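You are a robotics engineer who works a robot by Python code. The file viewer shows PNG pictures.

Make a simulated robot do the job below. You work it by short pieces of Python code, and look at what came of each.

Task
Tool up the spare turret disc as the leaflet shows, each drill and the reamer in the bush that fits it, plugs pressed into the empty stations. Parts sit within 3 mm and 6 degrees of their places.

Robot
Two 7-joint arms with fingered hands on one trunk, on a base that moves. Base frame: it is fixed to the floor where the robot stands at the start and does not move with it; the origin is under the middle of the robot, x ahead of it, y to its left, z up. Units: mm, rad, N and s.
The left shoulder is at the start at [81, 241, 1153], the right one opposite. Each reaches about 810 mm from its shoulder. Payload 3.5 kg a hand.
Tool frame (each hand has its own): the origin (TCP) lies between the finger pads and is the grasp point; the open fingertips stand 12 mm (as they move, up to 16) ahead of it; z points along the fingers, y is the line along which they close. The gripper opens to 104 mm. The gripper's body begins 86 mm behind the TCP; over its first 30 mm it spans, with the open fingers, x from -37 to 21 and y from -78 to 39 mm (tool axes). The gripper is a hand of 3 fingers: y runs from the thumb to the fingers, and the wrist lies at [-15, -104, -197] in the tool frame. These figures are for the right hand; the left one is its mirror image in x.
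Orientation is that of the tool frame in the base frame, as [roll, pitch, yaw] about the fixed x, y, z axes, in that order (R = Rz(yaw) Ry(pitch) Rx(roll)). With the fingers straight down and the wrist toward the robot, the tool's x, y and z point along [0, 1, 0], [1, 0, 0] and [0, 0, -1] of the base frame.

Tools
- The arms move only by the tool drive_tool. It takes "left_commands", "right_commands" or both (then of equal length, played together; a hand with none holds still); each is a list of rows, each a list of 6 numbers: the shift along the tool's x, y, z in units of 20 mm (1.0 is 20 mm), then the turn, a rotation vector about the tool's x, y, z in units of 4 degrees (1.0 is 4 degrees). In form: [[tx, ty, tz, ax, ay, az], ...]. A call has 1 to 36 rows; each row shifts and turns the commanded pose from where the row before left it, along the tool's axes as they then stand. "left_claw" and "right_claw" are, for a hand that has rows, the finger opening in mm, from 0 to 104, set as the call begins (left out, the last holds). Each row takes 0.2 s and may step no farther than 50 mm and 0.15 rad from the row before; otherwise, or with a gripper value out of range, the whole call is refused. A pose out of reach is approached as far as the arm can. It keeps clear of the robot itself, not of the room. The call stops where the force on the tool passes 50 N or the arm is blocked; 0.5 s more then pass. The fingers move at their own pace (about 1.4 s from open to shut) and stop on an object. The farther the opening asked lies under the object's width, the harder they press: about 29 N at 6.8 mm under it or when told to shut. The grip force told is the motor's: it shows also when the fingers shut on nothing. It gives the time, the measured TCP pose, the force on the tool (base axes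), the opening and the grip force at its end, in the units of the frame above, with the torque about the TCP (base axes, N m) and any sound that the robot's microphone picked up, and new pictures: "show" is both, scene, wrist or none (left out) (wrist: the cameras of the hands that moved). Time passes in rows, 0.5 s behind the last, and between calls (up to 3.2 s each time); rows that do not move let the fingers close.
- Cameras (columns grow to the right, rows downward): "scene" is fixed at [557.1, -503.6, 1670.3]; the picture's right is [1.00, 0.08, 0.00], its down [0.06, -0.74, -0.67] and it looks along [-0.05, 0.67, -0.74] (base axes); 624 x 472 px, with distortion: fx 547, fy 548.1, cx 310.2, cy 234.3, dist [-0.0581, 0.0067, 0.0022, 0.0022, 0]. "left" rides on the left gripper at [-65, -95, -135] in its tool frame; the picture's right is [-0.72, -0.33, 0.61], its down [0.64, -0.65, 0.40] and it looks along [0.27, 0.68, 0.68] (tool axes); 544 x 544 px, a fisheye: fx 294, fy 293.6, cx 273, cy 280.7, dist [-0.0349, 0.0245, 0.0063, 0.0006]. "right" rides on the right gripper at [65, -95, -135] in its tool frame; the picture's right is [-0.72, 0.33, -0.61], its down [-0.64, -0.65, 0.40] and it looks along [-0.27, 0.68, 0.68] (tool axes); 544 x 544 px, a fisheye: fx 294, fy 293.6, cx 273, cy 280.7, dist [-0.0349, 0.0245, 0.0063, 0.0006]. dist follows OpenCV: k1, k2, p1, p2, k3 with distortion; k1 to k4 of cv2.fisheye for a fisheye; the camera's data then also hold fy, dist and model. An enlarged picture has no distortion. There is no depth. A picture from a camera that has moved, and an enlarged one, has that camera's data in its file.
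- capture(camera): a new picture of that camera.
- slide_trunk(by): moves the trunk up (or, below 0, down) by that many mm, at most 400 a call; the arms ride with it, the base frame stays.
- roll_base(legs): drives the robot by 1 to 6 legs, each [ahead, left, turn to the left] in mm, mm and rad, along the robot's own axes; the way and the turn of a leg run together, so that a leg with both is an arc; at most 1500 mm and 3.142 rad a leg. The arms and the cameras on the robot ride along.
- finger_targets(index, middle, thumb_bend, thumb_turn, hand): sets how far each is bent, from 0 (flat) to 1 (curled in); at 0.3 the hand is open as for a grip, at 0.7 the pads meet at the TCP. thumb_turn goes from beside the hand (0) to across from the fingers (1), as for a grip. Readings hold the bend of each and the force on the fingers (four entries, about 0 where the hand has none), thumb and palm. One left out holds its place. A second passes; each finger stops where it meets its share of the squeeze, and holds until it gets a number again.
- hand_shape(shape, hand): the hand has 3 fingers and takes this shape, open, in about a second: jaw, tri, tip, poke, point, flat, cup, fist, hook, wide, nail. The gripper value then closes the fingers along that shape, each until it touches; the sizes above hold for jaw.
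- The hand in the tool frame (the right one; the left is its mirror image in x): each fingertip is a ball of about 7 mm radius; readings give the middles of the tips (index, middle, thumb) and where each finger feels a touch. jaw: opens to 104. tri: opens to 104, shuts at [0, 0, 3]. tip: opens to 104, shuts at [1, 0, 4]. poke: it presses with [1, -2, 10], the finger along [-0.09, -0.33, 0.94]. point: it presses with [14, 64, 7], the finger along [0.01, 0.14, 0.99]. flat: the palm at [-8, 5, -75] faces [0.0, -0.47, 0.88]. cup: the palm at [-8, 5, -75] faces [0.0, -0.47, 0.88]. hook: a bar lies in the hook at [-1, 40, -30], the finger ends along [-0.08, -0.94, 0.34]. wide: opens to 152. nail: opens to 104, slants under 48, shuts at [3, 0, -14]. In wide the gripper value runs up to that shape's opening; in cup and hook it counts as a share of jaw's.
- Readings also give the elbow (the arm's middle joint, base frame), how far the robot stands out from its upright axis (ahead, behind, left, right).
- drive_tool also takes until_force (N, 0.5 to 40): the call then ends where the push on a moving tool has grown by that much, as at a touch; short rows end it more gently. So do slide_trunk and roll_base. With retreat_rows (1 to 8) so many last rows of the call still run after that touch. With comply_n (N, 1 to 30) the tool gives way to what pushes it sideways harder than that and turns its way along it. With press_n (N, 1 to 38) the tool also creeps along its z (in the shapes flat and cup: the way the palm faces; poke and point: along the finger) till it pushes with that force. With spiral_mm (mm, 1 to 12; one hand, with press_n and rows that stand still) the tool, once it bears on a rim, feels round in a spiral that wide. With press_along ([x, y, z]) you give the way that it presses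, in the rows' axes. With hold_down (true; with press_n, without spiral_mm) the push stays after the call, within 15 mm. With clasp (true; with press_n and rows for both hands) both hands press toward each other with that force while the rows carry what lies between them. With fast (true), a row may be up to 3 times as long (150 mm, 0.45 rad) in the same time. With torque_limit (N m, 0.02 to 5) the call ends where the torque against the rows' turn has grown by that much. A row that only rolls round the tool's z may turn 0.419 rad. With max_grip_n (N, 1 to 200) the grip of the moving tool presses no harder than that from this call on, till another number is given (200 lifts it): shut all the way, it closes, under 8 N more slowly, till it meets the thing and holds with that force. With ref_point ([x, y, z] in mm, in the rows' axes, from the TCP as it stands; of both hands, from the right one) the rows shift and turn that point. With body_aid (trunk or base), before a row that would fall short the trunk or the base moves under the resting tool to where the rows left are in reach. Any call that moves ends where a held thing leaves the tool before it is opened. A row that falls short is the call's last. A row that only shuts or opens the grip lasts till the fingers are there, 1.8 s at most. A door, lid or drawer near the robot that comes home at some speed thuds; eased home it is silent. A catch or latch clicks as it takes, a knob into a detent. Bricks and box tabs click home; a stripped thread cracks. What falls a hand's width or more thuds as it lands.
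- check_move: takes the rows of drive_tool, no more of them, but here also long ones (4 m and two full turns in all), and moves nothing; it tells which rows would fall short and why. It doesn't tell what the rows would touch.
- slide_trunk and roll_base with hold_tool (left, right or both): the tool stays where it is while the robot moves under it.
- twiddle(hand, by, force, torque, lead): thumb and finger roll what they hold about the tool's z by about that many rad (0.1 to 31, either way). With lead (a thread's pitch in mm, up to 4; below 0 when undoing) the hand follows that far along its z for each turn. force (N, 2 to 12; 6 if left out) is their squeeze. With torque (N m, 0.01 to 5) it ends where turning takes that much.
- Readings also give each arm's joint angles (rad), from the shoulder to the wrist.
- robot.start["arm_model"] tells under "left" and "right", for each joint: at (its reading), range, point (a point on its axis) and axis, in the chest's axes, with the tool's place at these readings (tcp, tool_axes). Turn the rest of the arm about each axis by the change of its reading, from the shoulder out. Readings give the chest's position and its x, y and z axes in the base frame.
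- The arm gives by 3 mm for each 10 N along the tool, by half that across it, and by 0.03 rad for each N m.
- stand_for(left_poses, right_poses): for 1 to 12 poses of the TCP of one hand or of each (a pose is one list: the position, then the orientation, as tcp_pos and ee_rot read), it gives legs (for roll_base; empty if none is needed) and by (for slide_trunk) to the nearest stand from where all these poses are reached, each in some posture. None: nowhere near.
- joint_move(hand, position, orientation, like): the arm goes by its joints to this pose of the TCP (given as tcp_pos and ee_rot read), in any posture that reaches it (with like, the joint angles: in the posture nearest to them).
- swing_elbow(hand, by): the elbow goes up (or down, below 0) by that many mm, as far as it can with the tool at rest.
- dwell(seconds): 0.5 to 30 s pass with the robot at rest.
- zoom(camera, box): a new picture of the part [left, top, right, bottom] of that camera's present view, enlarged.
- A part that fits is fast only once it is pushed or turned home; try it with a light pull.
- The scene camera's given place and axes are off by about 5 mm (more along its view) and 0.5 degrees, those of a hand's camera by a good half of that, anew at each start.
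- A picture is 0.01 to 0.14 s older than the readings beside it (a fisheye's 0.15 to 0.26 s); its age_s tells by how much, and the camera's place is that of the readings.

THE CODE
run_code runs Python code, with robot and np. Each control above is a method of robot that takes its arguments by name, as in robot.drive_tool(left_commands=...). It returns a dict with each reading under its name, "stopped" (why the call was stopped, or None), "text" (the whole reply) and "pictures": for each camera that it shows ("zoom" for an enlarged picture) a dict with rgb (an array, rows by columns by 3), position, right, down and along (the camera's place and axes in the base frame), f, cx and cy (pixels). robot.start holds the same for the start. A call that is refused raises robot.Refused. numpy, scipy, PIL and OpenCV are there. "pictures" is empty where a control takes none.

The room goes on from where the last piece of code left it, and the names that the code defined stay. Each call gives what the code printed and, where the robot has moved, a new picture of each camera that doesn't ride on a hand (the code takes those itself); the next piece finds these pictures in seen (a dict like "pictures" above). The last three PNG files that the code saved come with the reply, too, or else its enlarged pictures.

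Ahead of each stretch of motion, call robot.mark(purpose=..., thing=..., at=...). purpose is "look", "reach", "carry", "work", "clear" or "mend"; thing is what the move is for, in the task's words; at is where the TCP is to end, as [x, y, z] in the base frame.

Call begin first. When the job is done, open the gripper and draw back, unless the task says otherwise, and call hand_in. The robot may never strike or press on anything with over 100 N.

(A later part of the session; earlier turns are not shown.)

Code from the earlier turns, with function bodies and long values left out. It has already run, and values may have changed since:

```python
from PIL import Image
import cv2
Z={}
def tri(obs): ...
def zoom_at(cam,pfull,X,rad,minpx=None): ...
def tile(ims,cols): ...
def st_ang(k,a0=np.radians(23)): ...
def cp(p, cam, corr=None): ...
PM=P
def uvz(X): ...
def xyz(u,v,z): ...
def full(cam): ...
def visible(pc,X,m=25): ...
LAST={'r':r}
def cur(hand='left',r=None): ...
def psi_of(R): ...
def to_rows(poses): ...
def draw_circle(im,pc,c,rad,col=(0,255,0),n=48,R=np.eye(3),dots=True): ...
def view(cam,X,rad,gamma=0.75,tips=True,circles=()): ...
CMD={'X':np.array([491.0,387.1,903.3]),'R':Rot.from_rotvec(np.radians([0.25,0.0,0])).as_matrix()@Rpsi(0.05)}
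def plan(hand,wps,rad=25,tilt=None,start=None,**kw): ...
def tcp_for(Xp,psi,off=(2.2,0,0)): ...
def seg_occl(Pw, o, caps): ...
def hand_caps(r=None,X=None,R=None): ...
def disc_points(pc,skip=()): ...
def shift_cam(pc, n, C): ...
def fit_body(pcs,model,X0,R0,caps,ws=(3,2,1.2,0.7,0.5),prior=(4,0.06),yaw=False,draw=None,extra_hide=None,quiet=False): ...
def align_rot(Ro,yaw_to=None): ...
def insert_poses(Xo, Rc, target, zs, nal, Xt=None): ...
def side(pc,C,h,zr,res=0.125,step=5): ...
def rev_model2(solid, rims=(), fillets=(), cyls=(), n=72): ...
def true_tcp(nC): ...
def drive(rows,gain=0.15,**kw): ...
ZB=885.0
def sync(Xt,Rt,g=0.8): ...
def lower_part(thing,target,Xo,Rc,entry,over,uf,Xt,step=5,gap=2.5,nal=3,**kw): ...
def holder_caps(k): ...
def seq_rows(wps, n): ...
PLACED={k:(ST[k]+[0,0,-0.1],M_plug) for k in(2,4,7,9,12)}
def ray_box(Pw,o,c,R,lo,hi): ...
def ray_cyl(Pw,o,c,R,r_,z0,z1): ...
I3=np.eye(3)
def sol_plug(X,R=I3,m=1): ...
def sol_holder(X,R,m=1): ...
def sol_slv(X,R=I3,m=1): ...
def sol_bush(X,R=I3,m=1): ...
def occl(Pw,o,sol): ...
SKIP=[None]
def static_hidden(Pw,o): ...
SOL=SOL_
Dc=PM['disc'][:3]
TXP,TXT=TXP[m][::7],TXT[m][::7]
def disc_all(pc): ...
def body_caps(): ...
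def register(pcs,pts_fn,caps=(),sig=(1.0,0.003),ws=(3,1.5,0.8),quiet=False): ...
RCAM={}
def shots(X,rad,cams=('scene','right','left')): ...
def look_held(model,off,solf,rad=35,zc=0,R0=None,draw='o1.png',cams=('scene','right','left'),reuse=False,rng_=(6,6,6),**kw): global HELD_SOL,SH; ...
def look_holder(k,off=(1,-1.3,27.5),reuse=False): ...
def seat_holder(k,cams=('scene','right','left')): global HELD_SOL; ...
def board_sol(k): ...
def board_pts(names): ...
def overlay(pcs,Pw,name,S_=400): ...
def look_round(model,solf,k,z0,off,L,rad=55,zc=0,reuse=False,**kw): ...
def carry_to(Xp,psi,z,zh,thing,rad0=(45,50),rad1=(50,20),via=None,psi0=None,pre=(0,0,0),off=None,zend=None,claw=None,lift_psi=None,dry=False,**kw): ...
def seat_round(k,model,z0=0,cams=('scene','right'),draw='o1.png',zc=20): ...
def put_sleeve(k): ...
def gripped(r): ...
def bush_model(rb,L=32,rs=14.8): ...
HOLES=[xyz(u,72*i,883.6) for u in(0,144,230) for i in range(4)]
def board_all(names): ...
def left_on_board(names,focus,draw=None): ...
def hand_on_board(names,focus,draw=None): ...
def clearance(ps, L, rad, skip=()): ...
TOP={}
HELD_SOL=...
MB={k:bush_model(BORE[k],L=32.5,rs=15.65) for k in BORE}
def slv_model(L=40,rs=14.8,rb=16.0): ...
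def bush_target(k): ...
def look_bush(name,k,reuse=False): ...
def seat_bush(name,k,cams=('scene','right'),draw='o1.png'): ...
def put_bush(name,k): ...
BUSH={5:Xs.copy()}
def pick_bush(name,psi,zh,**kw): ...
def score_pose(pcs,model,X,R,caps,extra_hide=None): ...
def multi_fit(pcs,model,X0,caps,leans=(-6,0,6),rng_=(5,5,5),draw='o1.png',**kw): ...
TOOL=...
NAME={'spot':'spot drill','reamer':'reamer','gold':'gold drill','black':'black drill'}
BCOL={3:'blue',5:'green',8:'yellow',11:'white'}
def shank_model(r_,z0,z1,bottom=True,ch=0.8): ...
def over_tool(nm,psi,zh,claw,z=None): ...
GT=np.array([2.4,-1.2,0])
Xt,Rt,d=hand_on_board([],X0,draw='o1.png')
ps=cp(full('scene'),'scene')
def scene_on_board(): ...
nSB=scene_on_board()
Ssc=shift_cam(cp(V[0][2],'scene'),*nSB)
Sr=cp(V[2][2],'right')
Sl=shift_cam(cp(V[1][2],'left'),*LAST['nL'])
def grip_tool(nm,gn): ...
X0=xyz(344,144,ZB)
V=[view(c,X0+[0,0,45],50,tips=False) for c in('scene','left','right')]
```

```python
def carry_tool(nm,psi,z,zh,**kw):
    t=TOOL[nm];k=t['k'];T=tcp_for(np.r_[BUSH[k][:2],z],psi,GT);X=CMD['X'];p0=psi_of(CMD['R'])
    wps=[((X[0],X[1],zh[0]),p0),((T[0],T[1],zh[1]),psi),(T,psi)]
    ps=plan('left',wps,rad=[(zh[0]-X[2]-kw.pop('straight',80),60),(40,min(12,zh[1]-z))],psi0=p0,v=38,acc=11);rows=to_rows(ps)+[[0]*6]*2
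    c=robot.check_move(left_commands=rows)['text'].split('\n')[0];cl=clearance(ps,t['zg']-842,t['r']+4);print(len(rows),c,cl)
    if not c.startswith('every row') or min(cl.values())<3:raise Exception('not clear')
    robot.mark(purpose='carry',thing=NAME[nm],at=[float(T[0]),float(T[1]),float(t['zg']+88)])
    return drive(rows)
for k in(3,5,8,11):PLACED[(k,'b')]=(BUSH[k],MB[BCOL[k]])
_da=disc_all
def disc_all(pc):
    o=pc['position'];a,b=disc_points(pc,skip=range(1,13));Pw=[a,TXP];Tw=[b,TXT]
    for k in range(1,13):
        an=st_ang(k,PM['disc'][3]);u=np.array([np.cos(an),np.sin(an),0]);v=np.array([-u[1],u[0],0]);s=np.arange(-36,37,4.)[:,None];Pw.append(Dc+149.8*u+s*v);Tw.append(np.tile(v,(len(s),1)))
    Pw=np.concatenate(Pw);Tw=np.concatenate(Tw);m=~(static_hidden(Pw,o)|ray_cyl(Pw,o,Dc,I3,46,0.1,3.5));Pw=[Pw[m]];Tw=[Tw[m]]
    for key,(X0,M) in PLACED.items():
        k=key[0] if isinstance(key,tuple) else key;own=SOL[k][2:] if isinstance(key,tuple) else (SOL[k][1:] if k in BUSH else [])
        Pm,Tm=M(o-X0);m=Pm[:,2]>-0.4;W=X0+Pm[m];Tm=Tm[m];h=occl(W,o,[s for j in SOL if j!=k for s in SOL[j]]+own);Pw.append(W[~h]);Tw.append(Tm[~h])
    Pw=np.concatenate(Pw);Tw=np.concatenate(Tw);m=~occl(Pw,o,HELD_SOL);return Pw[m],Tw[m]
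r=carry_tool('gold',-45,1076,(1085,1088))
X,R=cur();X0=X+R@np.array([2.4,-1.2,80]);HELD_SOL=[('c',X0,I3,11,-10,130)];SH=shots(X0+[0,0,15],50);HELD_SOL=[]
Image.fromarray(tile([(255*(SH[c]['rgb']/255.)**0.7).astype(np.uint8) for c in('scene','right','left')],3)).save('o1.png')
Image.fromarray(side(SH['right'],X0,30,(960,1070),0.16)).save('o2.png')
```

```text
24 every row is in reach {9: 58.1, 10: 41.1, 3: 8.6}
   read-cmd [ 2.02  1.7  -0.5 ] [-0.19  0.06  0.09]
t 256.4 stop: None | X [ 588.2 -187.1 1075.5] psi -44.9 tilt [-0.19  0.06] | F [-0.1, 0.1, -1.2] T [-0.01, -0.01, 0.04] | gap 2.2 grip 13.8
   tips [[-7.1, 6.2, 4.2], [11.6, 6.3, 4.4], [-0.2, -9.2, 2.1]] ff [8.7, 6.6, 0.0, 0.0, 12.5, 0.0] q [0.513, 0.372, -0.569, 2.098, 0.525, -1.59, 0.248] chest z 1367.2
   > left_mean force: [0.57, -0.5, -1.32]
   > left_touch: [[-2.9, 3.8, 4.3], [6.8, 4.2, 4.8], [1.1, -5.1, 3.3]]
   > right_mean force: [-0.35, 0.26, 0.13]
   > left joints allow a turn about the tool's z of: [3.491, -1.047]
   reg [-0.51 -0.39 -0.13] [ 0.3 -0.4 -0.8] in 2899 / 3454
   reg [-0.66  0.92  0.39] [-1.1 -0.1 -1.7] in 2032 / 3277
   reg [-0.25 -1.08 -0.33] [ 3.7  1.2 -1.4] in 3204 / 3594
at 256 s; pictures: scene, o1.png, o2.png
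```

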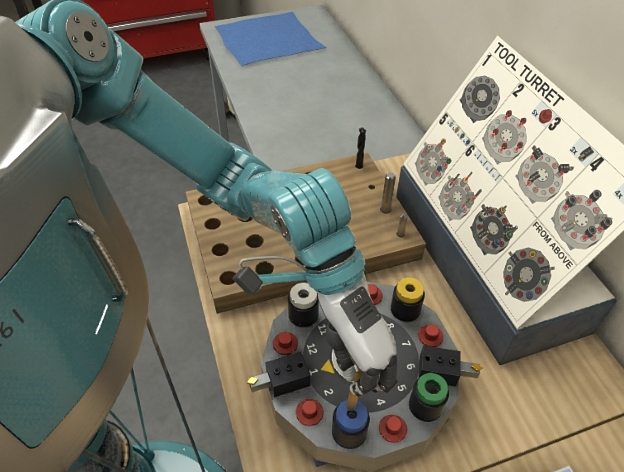

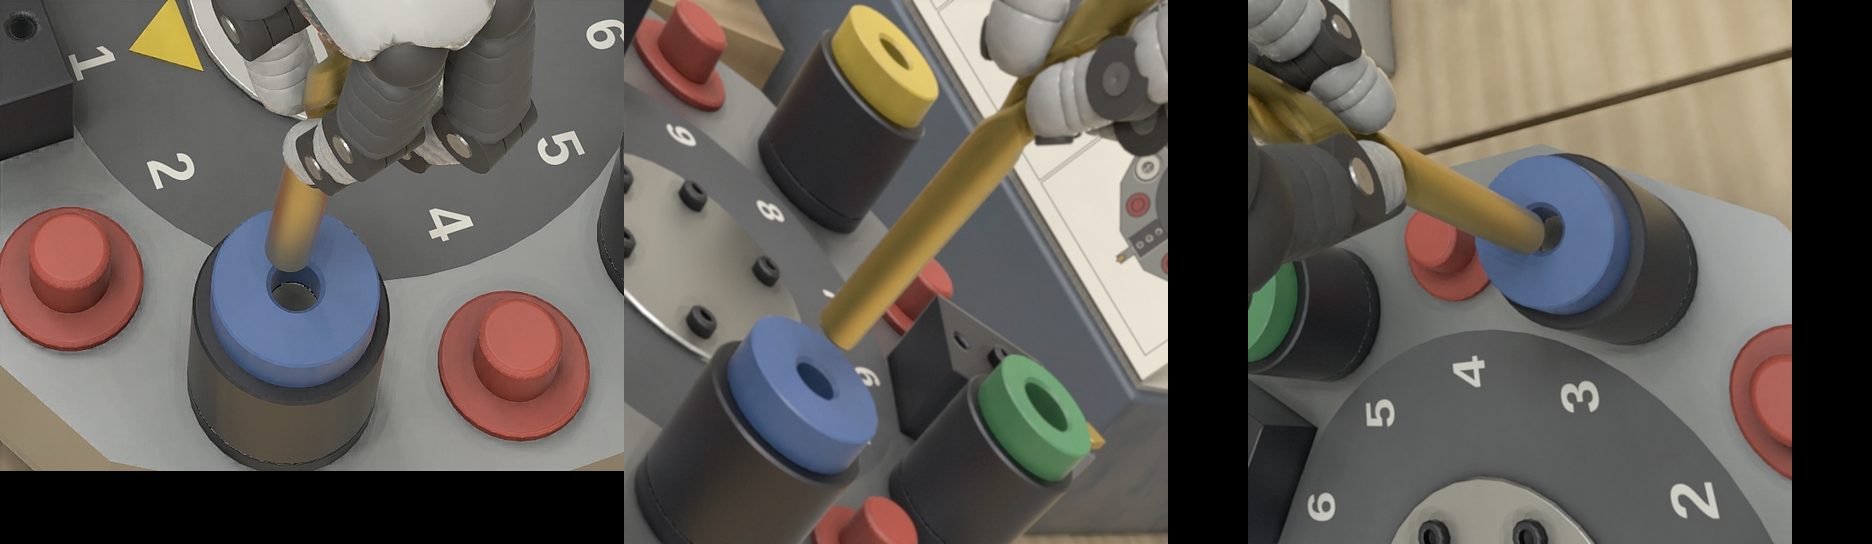

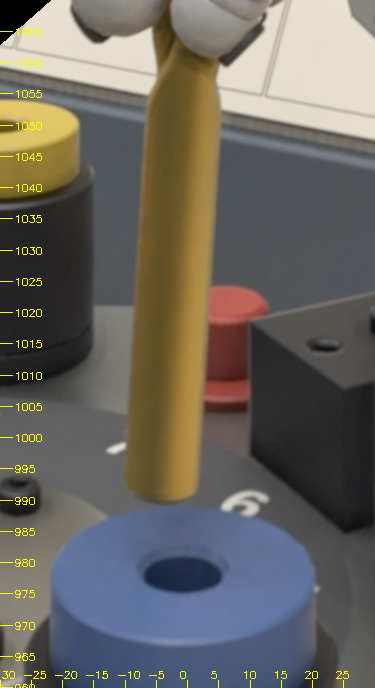

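```python
def look_tool(nm,reuse=False,X0=None,leans=(-3,0,3)):
    global SH,HELD_SOL
    t=TOOL[nm];k=t['k'];X,R=cur();X=0.5*(X+CMD['X'])
    if X0 is None:X0=X+R@np.array([2.4,-1.2,t['zg']-845])
    HELD_SOL=[('c',X0,I3,t['r']+5,-6,130)]
    if not reuse:SH=shots(X0+[0,0,18],48)
    HELD_SOL=[];pcs=[SH[c] for c in('scene','right','left')];M=shank_model(t['r'],0,55)
    Xo,Ro=multi_fit(pcs,M,X0,hand_caps(),leans=leans,rng_=(7,7,5),draw='o1.png')
    SKIP[0]=k;hid=lambda Pw,o:(Pw[:,2]<BUSH[k][2]-1)|ray_cyl(Pw,o,Xo,Ro,t['r']+1,-1,130)
    Xb,Rb_=fit_body(pcs,MB[BCOL[k]],BUSH[k],I3,hand_caps(),ws=(1.5,1,0.6,0.5),extra_hide=hid,draw='o2.png');SKIP[0]=None
    mouth=Xb+12*Rb_[:,2];Xt,Rt=true_tcp(SH['left_n'])
    print('   bush moved',Xb-BUSH[k],'end to mouth',mouth-Xo,'true-cmd',Xt-CMD['X'],'end in tool',Rt.T@(Xo-Xt));return Xo,Ro,Xt,Rt,mouth
Xo,Ro,Xt,Rt,mouth=look_tool('gold',reuse=True)
```

```text
[(290, array([ 584.46, -183.31,  992.75]), array([ 3.12, -2.06])), (290, array([ 584.45, -183.31,  992.76]), array([ 3.12, -2.07])), (290, array([ 584.44, -183.31,  992.78]), array([ 3.15, -2.07]))]
   fit [ 584.49 -183.31  992.74] axis lean(deg) [ 3.07 -2.08]  [(50, 75), (93, 103), (99, 112)]
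   fit [ 586.98 -186.22  968.37] axis lean(deg) [-0.28 -0.42]  [(181, 219), (209, 214), (148, 191)]
   bush moved [-0.04  0.03 -0.03] end to mouth [  2.43  -3.   -12.37] true-cmd [ 0.69 -0.32 -1.67] end in tool [ 2.36 -5.76 81.51]
at 256 s; pictures: o1.png, o2.png
```

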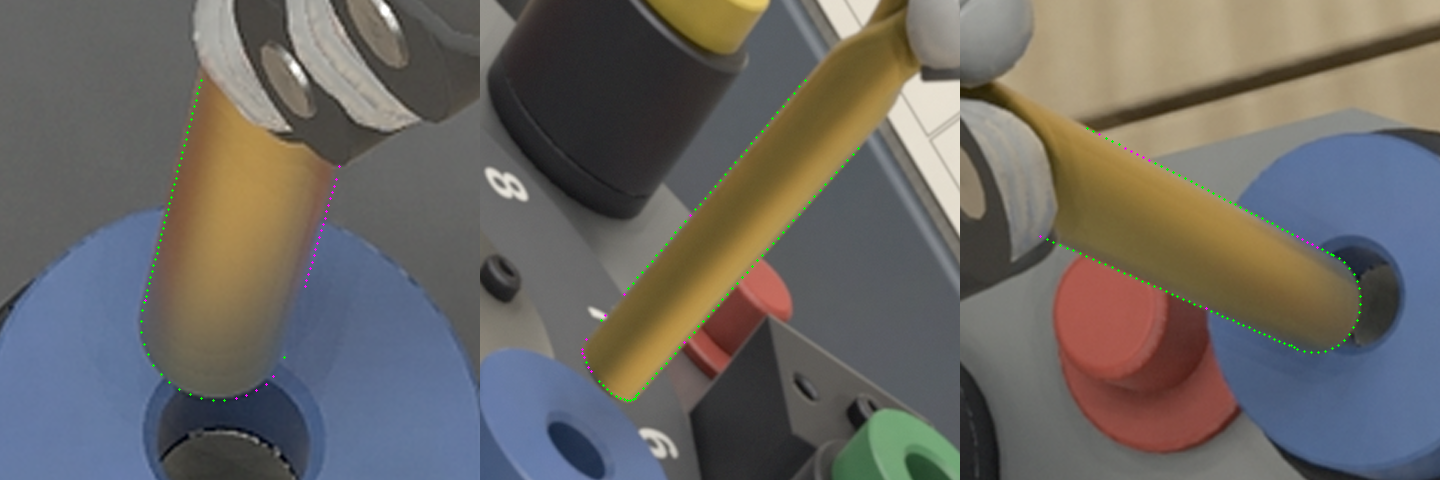

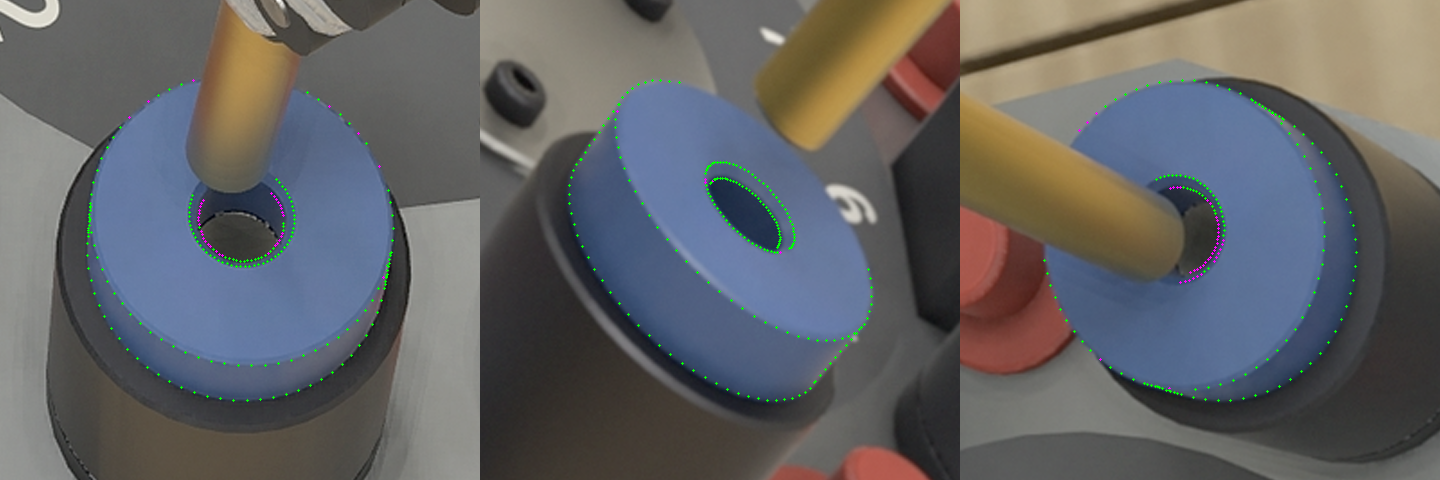

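```python
def approach_tool(nm,h=4):
    sync(Xt,Rt);h0=Xo[2]-mouth[2];n=4
    ps=insert_poses(Xo,align_rot(Ro),mouth,list(np.linspace(h0,h,n+1)[1:]),n,Xt=Xt)
    robot.mark(purpose='carry',thing=NAME[nm],at=[float(x) for x in ps[-1][0]-[0,0,54]])
    return drive(to_rows(ps)+[[0]*6]*2,gain=0)
r=approach_tool('gold')
Xo,Ro,Xt,Rt,mouth=look_tool('gold',X0=mouth+[0,0,4],leans=(0,))
```

```text
read-cmd [-0.48 -1.76  0.81] [-0.13 -0.05  0.15]
t 257.7 stop: None | X [ 584.6 -190.6 1067.2] psi -44.8 tilt [-2.28 -3.03] | F [-0.5, 0.0, -0.8] T [0.0, 0.01, 0.01] | gap 2.2 grip 14.8
   tips [[-7.1, 6.2, 4.2], [11.6, 6.3, 4.4], [-0.2, -9.2, 2.1]] ff [8.7, 6.6, 0.1, 0.0, 12.5, 0.0] q [0.447, 0.396, -0.572, 2.133, 0.475, -1.497, 0.243] chest z 1367.2
   > left_mean force: [0.07, -0.34, -0.73]
   > left_touch: [[-3.0, 3.5, 4.0], [7.1, 4.3, 4.0], [1.1, -5.3, 3.7]]
   > right_mean force: [-0.02, -0.17, -0.52]
   > left joints allow a turn about the tool's z of: [3.665, -1.222]
   reg [-0.45 -0.52 -0.09] [ 0.4 -0.3 -0.8] in 2824 / 3337
   reg [-0.17 -0.03  0.18] [-0.2  0.1 -0.4] in 1900 / 3173
   reg [-0.79 -2.18  0.33] [ 3.1  1.2 -0.8] in 3405 / 3897
[(291, array([ 586.51, -186.53,  983.71]), array([ 0.04, -0.46]))]
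   fit [ 586.52 -186.52  983.74] axis lean(deg) [ 0.04 -0.46]  [(73, 77), (91, 109), (101, 112)]
   fit [ 586.97 -186.23  968.25] axis lean(deg) [-0.09 -0.08]  [(166, 172), (151, 162), (161, 162)]
   bush moved [-0.06  0.02 -0.15] end to mouth [ 0.43  0.27 -3.49] true-cmd [-0.11 -0.82 -0.5 ] end in tool [ 2.63 -6.42 81.94]
at 258 s; pictures: scene, o1.png, o2.png
```

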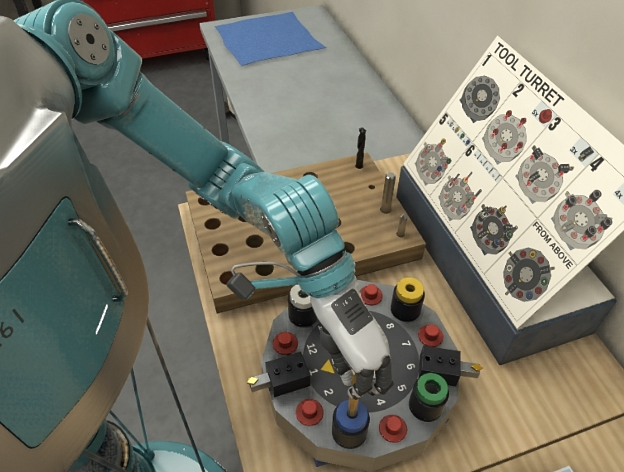

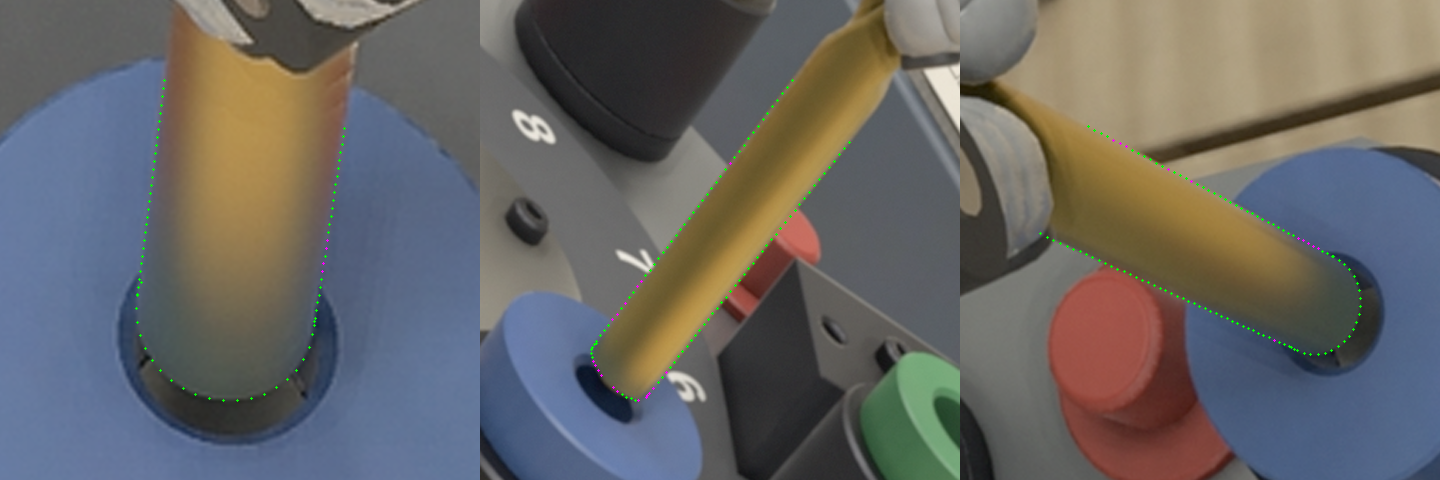

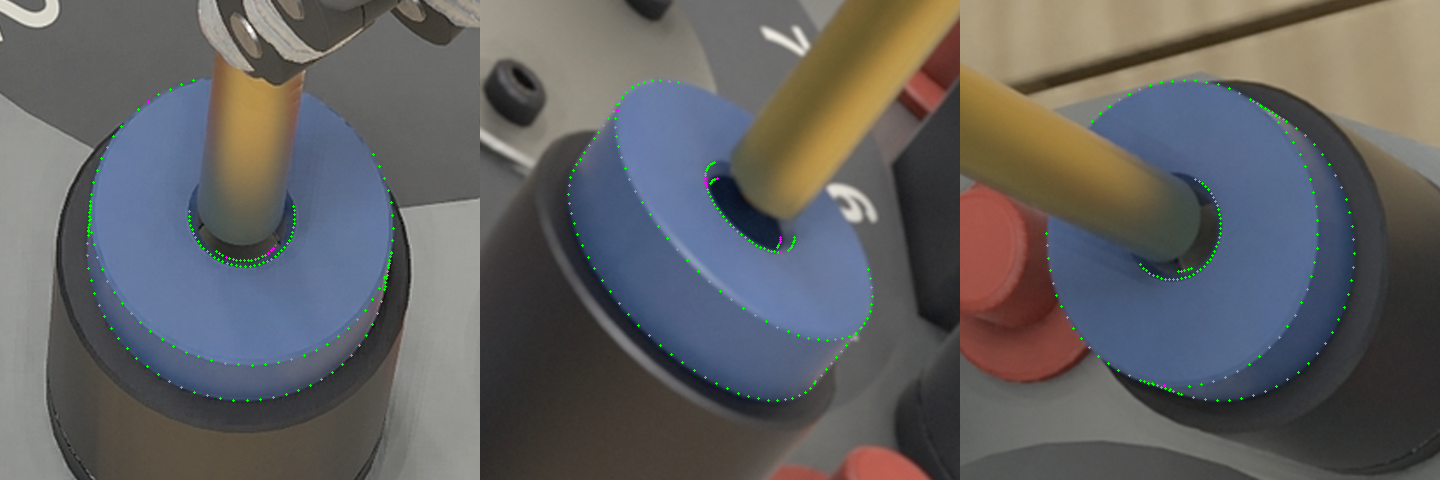

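```python
def insert_tool(nm,depth=58,uf=4):
    sync(Xt,Rt);h=Xo[2]-mouth[2];zs=[h-1,h-2.5,-1.5,-4.5]+list(np.arange(-9,-depth+10,-5));zs+=list(np.arange(zs[-1]-3,-depth-0.1,-2.5))
    ps=insert_poses(Xo,align_rot(Ro),mouth,zs,2,Xt=Xt);LAST['end']=ps[-1]
    robot.mark(purpose='carry',thing=NAME[nm],at=[float(x) for x in ps[-1][0]+[0,0,4]])
    r=drive(to_rows(ps),until_force=uf,gain=0);TO=Rt.T@(Xo-Xt)
    SH2=shots(mouth+[0,0,30],55);Xt2,Rt2=true_tcp(SH2['left_n']);print('   end below mouth (if no slip)',Xt2+Rt2@TO-mouth,'true-cmd',Xt2-CMD['X'])
    Image.fromarray(tile([(255*(SH2[c]['rgb']/255.)**0.7).astype(np.uint8) for c in('scene','right','left')],3)).save('o1.png')
    return Xt2,Rt2,SH2
Xt2,Rt2,SH2=insert_tool('gold')
```

```text
read-cmd [-0.36  1.26  6.78] [-0.06  0.03  0.07]
t 261.6 stop: stopped in row 17 (left hand): the force on the tool changed by as much as was asked; the commanded pose now lies on the row's line, as far along as the tool got | X [ 585.  -187.3 1012.3] psi -44.9 tilt [-2.73 -2.99] | F [-1.0, 0.2, 0.5] T [0.01, 0.0, -0.01] | gap 3.4 grip 13.7
   tips [[-5.8, 7.3, 4.2], [11.6, 6.3, 4.4], [-0.2, -9.2, 2.1]] ff [12.3, 9.1, 0.0, 0.0, 12.6, 0.0] q [0.342, 0.415, -0.599, 2.046, 0.419, -1.314, 0.202] chest z 1367.1
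   > left_touch: [[-1.7, 4.1, 2.7], [8.2, 4.6, 3.9], [0.7, -4.5, 3.3]]
   > left joints allow a turn about the tool's z of: [3.665, -1.222]
   > stopped in row 17 (left hand): the force on the tool changed by as much as was asked; the commanded pose now lies on the row's line, as far along as the tool got
   reg [-0.81 -0.69 -0.21] [ 0.6 -0.7 -0.9] in 2706 / 3265
   reg [ 1.26 -0.75 -0.16] [0.6 1.  2.3] in 1871 / 2959
   reg [-0.68 -1.05 -0.08] [ 3.7  0.4 -1.6] in 2785 / 3619
   end below mouth (if no slip) [ -0.58   0.68 -51.53] true-cmd [-0.2  -0.83 -1.41]
at 262 s; pictures: scene, o1.png
```

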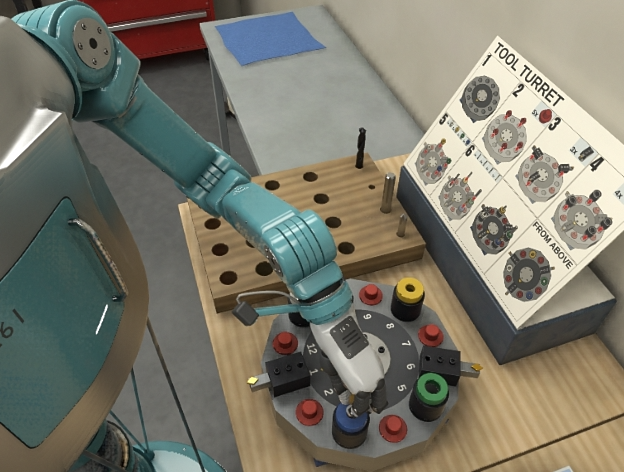

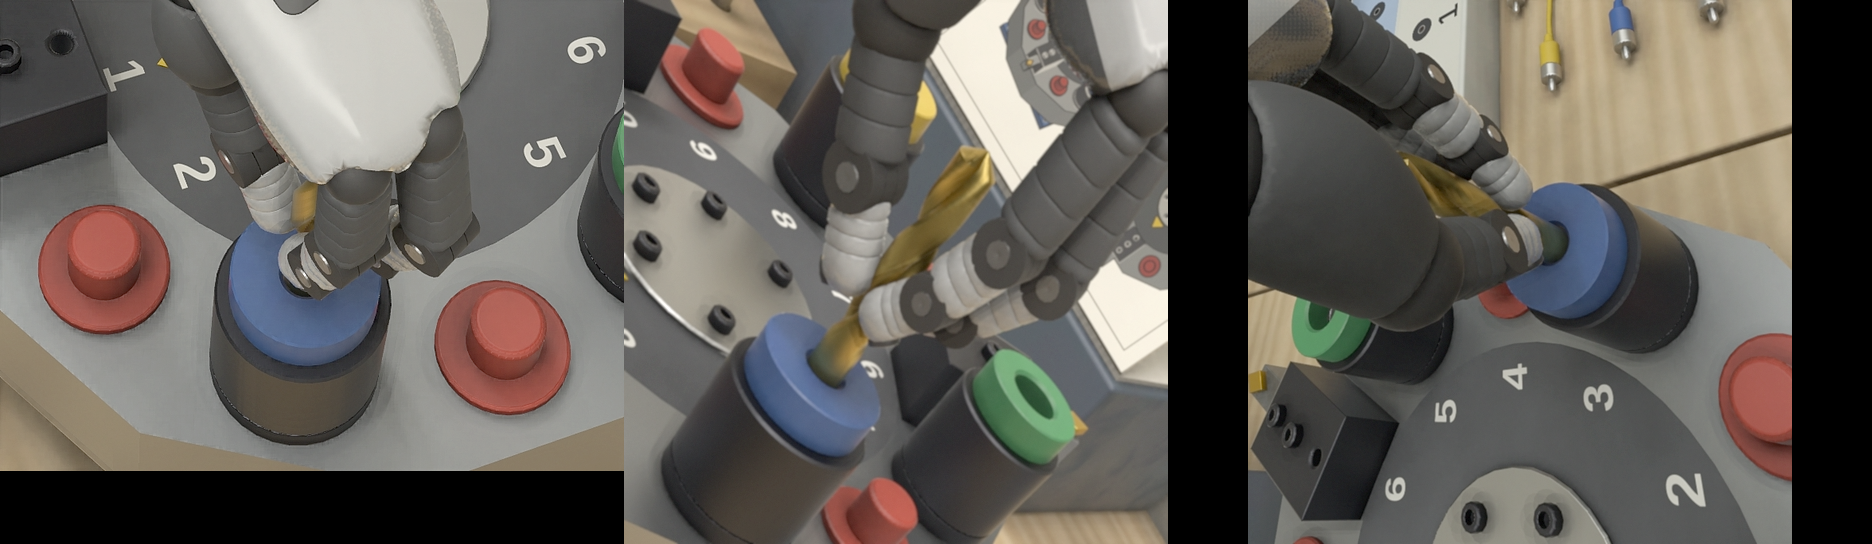

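```python
def over_tool(nm,psi,zh,claw,straight):
    t=TOOL[nm];T=tcp_for(xyz(344,t['v'],t['top']+28),psi,GT);X=CMD['X'];p0=psi_of(CMD['R'])
    wps=[((X[0],X[1],zh[0]),p0),((T[0],T[1],zh[1]),psi),(T,psi)];rad=[(zh[0]-straight,35),(45,min(35,zh[1]-T[2]))]
    rows=[[0]*6]+to_rows(plan('left',wps,rad=rad,psi0=p0))+[[0]*6]
    c=robot.check_move(left_commands=rows)['text'].split('\n')[0];print(len(rows),c)
    if not c.startswith('every row'):raise Exception('not in reach')
    robot.mark(purpose='reach',thing=NAME[nm],at=[float(T[0]),float(T[1]),float(t['zg'])])
    return drive(rows,left_claw=claw)
def tools_pts(left):
    base=board_all([])
    def f(pc):
        a,b=base(pc);Pw=[a];Tw=[b]
        for nm in left:
            t=TOOL[nm];X0=xyz(344,t['v'],882.7);p,q=shank_model(t['r'],0,19,bottom=False)(pc['position']-X0);Pw.append(X0+p);Tw.append(q)
        return np.concatenate(Pw),np.concatenate(Tw)
    return f
def hand_at_tools(nm,left):
    pl=cp(full('left'),'left');X0=xyz(344,TOOL[nm]['v'],ZB);pcs=[]
    for h in HOLES+[xyz(344,TOOL[n]['v'],892) for n in left]:
        if visible(pl,h,20) and not seg_occl(h[None],pl['position'],hand_caps())[0] and np.linalg.norm((h-X0)[:2])<240:pcs.append(cp(zoom_at('left',pl,h,24),'left'))
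    nC=register(pcs,tools_pts(left),hand_caps(),sig=(1.5,0.004),ws=(5,3.5,2.5,1.5,0.8));Xt,Rt=true_tcp(nC)
    print('   true',Xt,'true-cmd',Xt-CMD['X'],'tool in hand frame',Rt.T@(X0-Xt));return Xt,Rt
def seated_tool(k,name='o2.png'):
    S_=shots(BUSH[k]+[0,0,55],55,cams=('scene','right'))
    Image.fromarray(tile([side(S_[c],BUSH[k],30,(960,1090),0.2) for c in('right','scene')],2)).save(name);return S_
sync(Xt2,Rt2);SOL[3]=SOL[3]+[('c',BUSH[3],I3,7,12,90)];TOP[3]=135
r=over_tool('reamer',-10,(1092,1050),40,1070)
Xt,Rt=hand_at_tools('reamer',['spot','reamer','black'])
S_=seated_tool(3)
# floor of an empty sleeve, from the first close picture
Lh=cp(Z['L_h'],'left');X1=xyz(144,72,0);ims=[]
for z in(888,891,894):
    im=(255*(Lh['rgb']/255.)**0.45).astype(np.uint8).copy();draw_circle(im,Lh,X1+[0,0,z],16,n=120);ims.append(cv2.resize(im[250:430,390:544],None,fx=3,fy=3))
Image.fromarray(tile(ims,3)).save('o1.png')
```

```text
20 every row is in reach
   read-cmd [ 0.32  2.76 -0.1 ] [-0.06 -0.32 -0.02]
t 267.1 stop: None | X [ 651.7  299.7 1005.9] psi -10.0 tilt [-0.06 -0.32] | F [0.2, -0.2, 0.0] T [0.02, 0.03, -0.02] | gap 40.4 grip 0.0
   tips [[-5.8, 26.6, 4.6], [10.7, 27.4, 3.3], [-0.5, -28.0, 3.2]] ff [0.0, 0.0, 0.0, 0.0, 0.0, 0.0] q [-0.127, 0.895, 0.436, 1.491, 1.086, -1.08, -0.335] chest z 1366.7
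   > left joints allow a turn about the tool's z of: [1.222, -2.967]
   reg [-0.37 -0.24  0.02] [ 1.4 -4.7 -0.1] in 306 / 335
   true [ 652.77  298.87 1006.58] true-cmd [1.35 1.51 0.6 ] tool in hand frame [  0.14  -3.51 121.55]
   reg [-0.7  -0.78 -0.53] [ 0.9 -0.7 -0.8] in 3337 / 4161
   reg [-0.15  0.02  0.26] [-0.2 -0.  -0.4] in 2000 / 3278
at 267 s; pictures: scene, o2.png, o1.png
```

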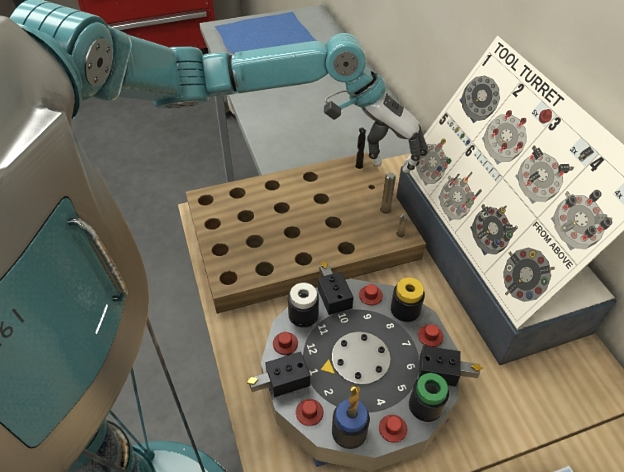

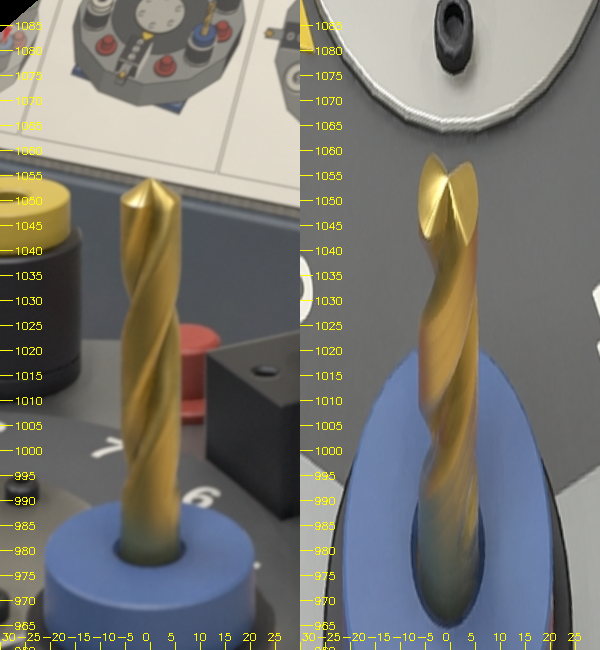

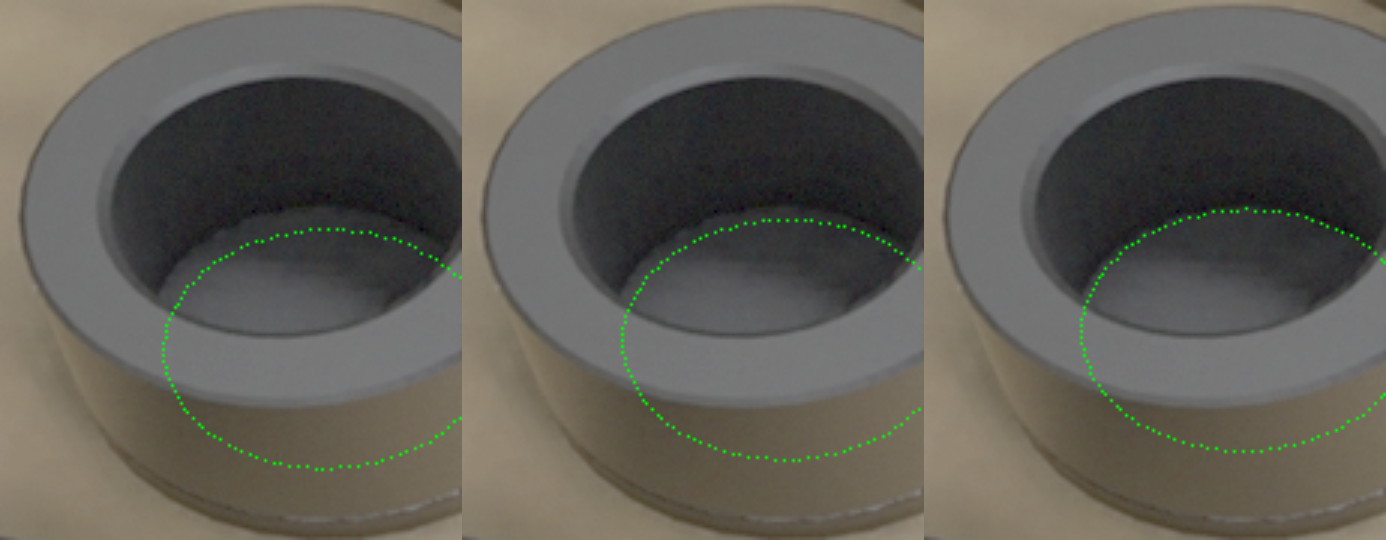

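```python
r=grip_tool('reamer',20)
if gripped(r):
    r=carry_tool('reamer',-35,1081,(1088,1092))
    Xo,Ro,Xt,Rt,mouth=look_tool('reamer')
```

```text
read-cmd [-2.18 -0.74  0.4 ] [-0.1   0.4  -0.13]
t 268.6 stop: None | X [649.2 296.2 933.4] psi -10.1 tilt [-0.1  0.4] | F [-0.3, -0.2, 0.3] T [0.0, -0.03, -0.02] | gap 36.4 grip 0.1
   tips [[-5.5, 24.4, 4.5], [11.3, 25.8, 3.9], [-0.7, -27.5, 2.6]] ff [0.0, 0.0, 0.0, 0.0, 0.0, 0.1] q [-0.07, 0.805, 0.332, 1.319, 1.068, -0.941, -0.469] chest z 1366.7
   > left joints allow a turn about the tool's z of: [0.873, -2.618]
   read-cmd [-0.75 -0.73 -0.26] [ 0.03  0.03 -0.06]
t 270.6 stop: None | X [650.3 296.1 932.8] psi -10.1 tilt [0.02 0.09] | F [1.6, -0.6, -0.1] T [-0.02, -0.03, 0.02] | gap 9.5 grip 13.9
   tips [[-6.7, 10.0, 4.0], [10.7, 12.4, 4.1], [-0.4, -15.2, 2.9]] ff [7.8, 6.5, 0.1, 0.0, 11.9, 0.1] q [-0.068, 0.805, 0.332, 1.318, 1.07, -0.939, -0.469] chest z 1366.7
   > left_mean force: [0.76, -0.6, 0.1]
   > left_touch: [[-4.0, 5.7, 4.2], [8.0, 7.3, 4.9], [1.3, -10.3, 3.0]]
   > right_mean force: [-0.06, -0.08, -0.07]
   > left joints allow a turn about the tool's z of: [0.873, -2.618]
21 every row is in reach {8: 18.6, 7: 58.2, 6: 31.6, 5: 9.6}
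   read-cmd [-1.2   1.11 -0.6 ] [-0.14  0.21 -0.05]
t 275.3 stop: None | X [ 695.1 -140.7 1080.4] psi -35.1 tilt [-0.14  0.21] | F [0.1, -0.4, -2.4] T [0.01, 0.01, -0.01] | gap 9.5 grip 19.6
   tips [[-7.9, 7.4, 4.3], [10.7, 12.4, 4.1], [-1.2, -14.5, 1.2]] ff [11.6, 9.1, 0.0, 0.1, 16.6, 0.1] q [0.696, 0.454, -0.538, 1.763, 0.621, -1.443, 0.227] chest z 1367.0
   > left_mean force: [0.0, 0.02, -3.22]
   > left_touch: [[-3.3, 5.3, 3.4], [9.5, 8.3, 3.8], [1.0, -9.6, 1.8]]
   > right_mean force: [-0.39, 0.06, 0.1]
   > left joints allow a turn about the tool's z of: [1.92, -1.222]
   reg [-0.41 -0.72 -0.57] [ 0.8 -0.7 -0.2] in 2593 / 3142
   reg [ 0.06  0.13 -0.19] [ 0.  -0.2 -0. ] in 1556 / 2653
   reg [-0.02 -1.14 -1.03] [ 1.1  1.2 -0.5] in 4002 / 4369
[(348, array([ 693.48, -136.75,  990.91]), array([2.04, 0.98])), (348, array([ 693.48, -136.75,  990.9 ]), array([2.04, 0.97])), (348, array([ 693.48, -136.75,  990.91]), array([2.04, 0.98]))]
   fit [ 693.48 -136.75  990.9 ] axis lean(deg) [2.04 0.97]  [(105, 106), (90, 103), (110, 111)]
   fit [ 696.79 -139.2   968.25] axis lean(deg) [-0.09 -0.25]  [(185, 202), (182, 204), (161, 169)]
   bush moved [ 0.09 -0.05  0.02] end to mouth [  3.29  -2.51 -10.64] true-cmd [-0.24  0.74 -1.74] end in tool [ 2.4  -4.16 88.28]
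at 275 s; pictures: scene, o1.png, o2.png
```

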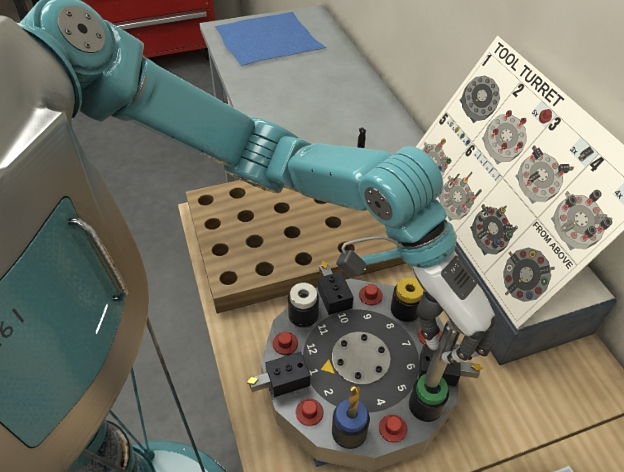

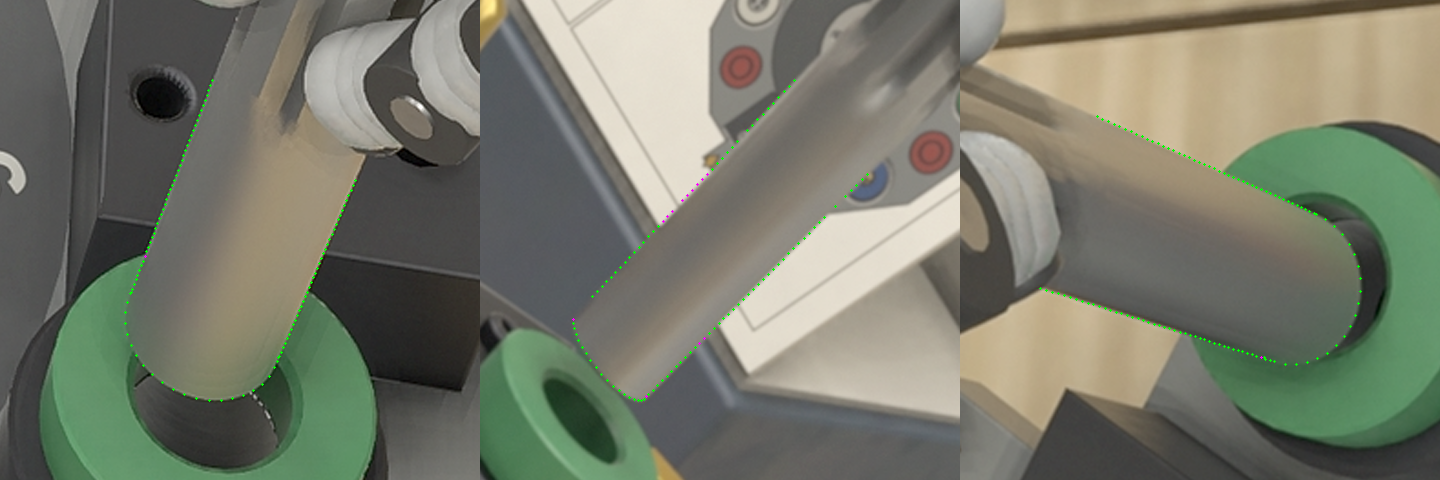

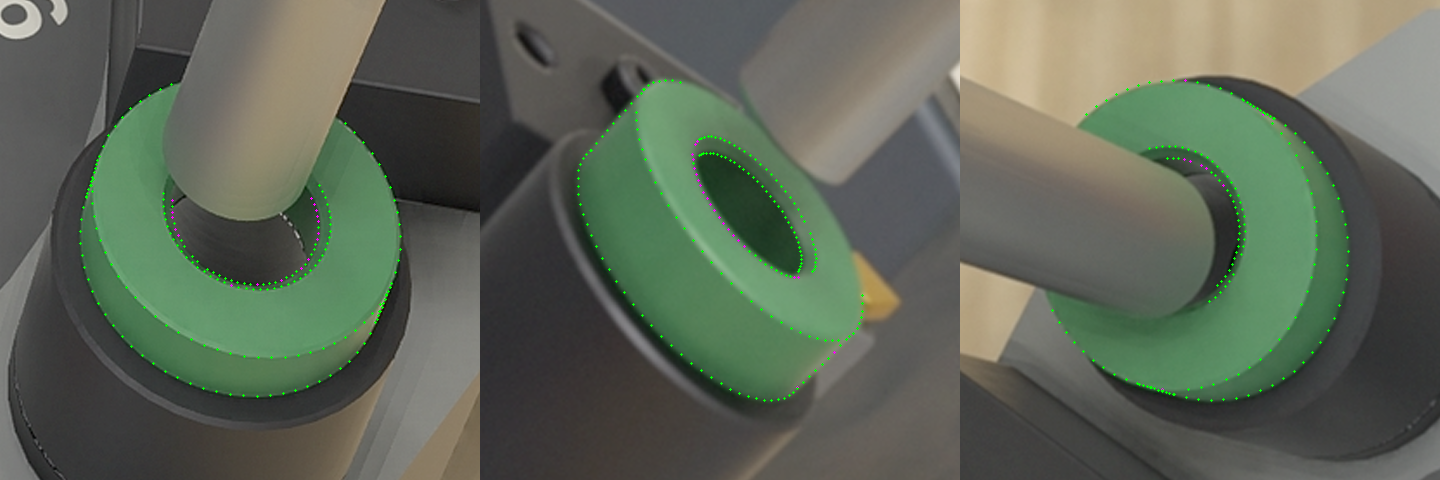

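```python
def insert_tool(nm,depth=54,uf=5):
    sync(Xt,Rt);h=Xo[2]-mouth[2];zs=list(np.linspace(h,3.5,5)[1:])+[1.5,-1,-4]+list(np.arange(-9,-44.1,-5));zs+=list(np.arange(zs[-1]-3,-depth-0.1,-2.3))
    ps=insert_poses(Xo,align_rot(Ro),mouth,zs,4,Xt=Xt)
    robot.mark(purpose='carry',thing=NAME[nm],at=[float(x) for x in ps[-1][0]+[0,0,4]])
    r=drive(to_rows(ps),until_force=uf,gain=0);TO=Rt.T@(Xo-Xt)
    SH2=shots(mouth+[0,0,30],55);Xt2,Rt2=true_tcp(SH2['left_n']);e=Xt2+Rt2@TO-mouth;print('   end below mouth (if no slip)',e,'true-cmd',Xt2-CMD['X'])
    Image.fromarray(tile([(255*(SH2[c]['rgb']/255.)**0.7).astype(np.uint8) for c in('scene','right','left')],3)).save('o1.png')
    return Xt2,Rt2,e
Xt2,Rt2,e=insert_tool('reamer',uf=6)
```

```text
read-cmd [ 0.32 -1.54  3.27] [ 0.23  0.01 -0.07]
t 279.4 stop: None | X [ 696.4 -146.6 1018.2] psi -35.2 tilt [ 1.12 -1.89] | F [-0.1, -0.1, 1.3] T [0.02, 0.04, 0.01] | gap 9.4 grip 20.1
   tips [[-5.9, 7.7, 3.9], [12.1, 11.8, 3.5], [0.2, -14.9, 1.7]] ff [11.5, 12.1, 0.1, 0.0, 19.1, 0.1] q [0.6, 0.433, -0.595, 1.688, 0.508, -1.272, 0.209] chest z 1367.1
   > left_touch: [[-1.9, 4.7, 4.3], [10.1, 7.7, 4.9], [1.5, -10.1, 2.5]]
   > left joints allow a turn about the tool's z of: [1.745, -2.443]
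   reg [-0.56 -0.26 -0.4 ] [ 0.2 -0.9 -0. ] in 2142 / 2812
   reg [-0.63  0.27  0.41] [-1.  -1.  -0.5] in 1443 / 2644
   reg [-0.92 -0.78 -0.52] [ 0.3  1.5 -0.9] in 3433 / 3938
   end below mouth (if no slip) [  0.12  -1.55 -50.71] true-cmd [-0.1  -1.65  2.83]
at 279 s; pictures: scene, o1.png
```

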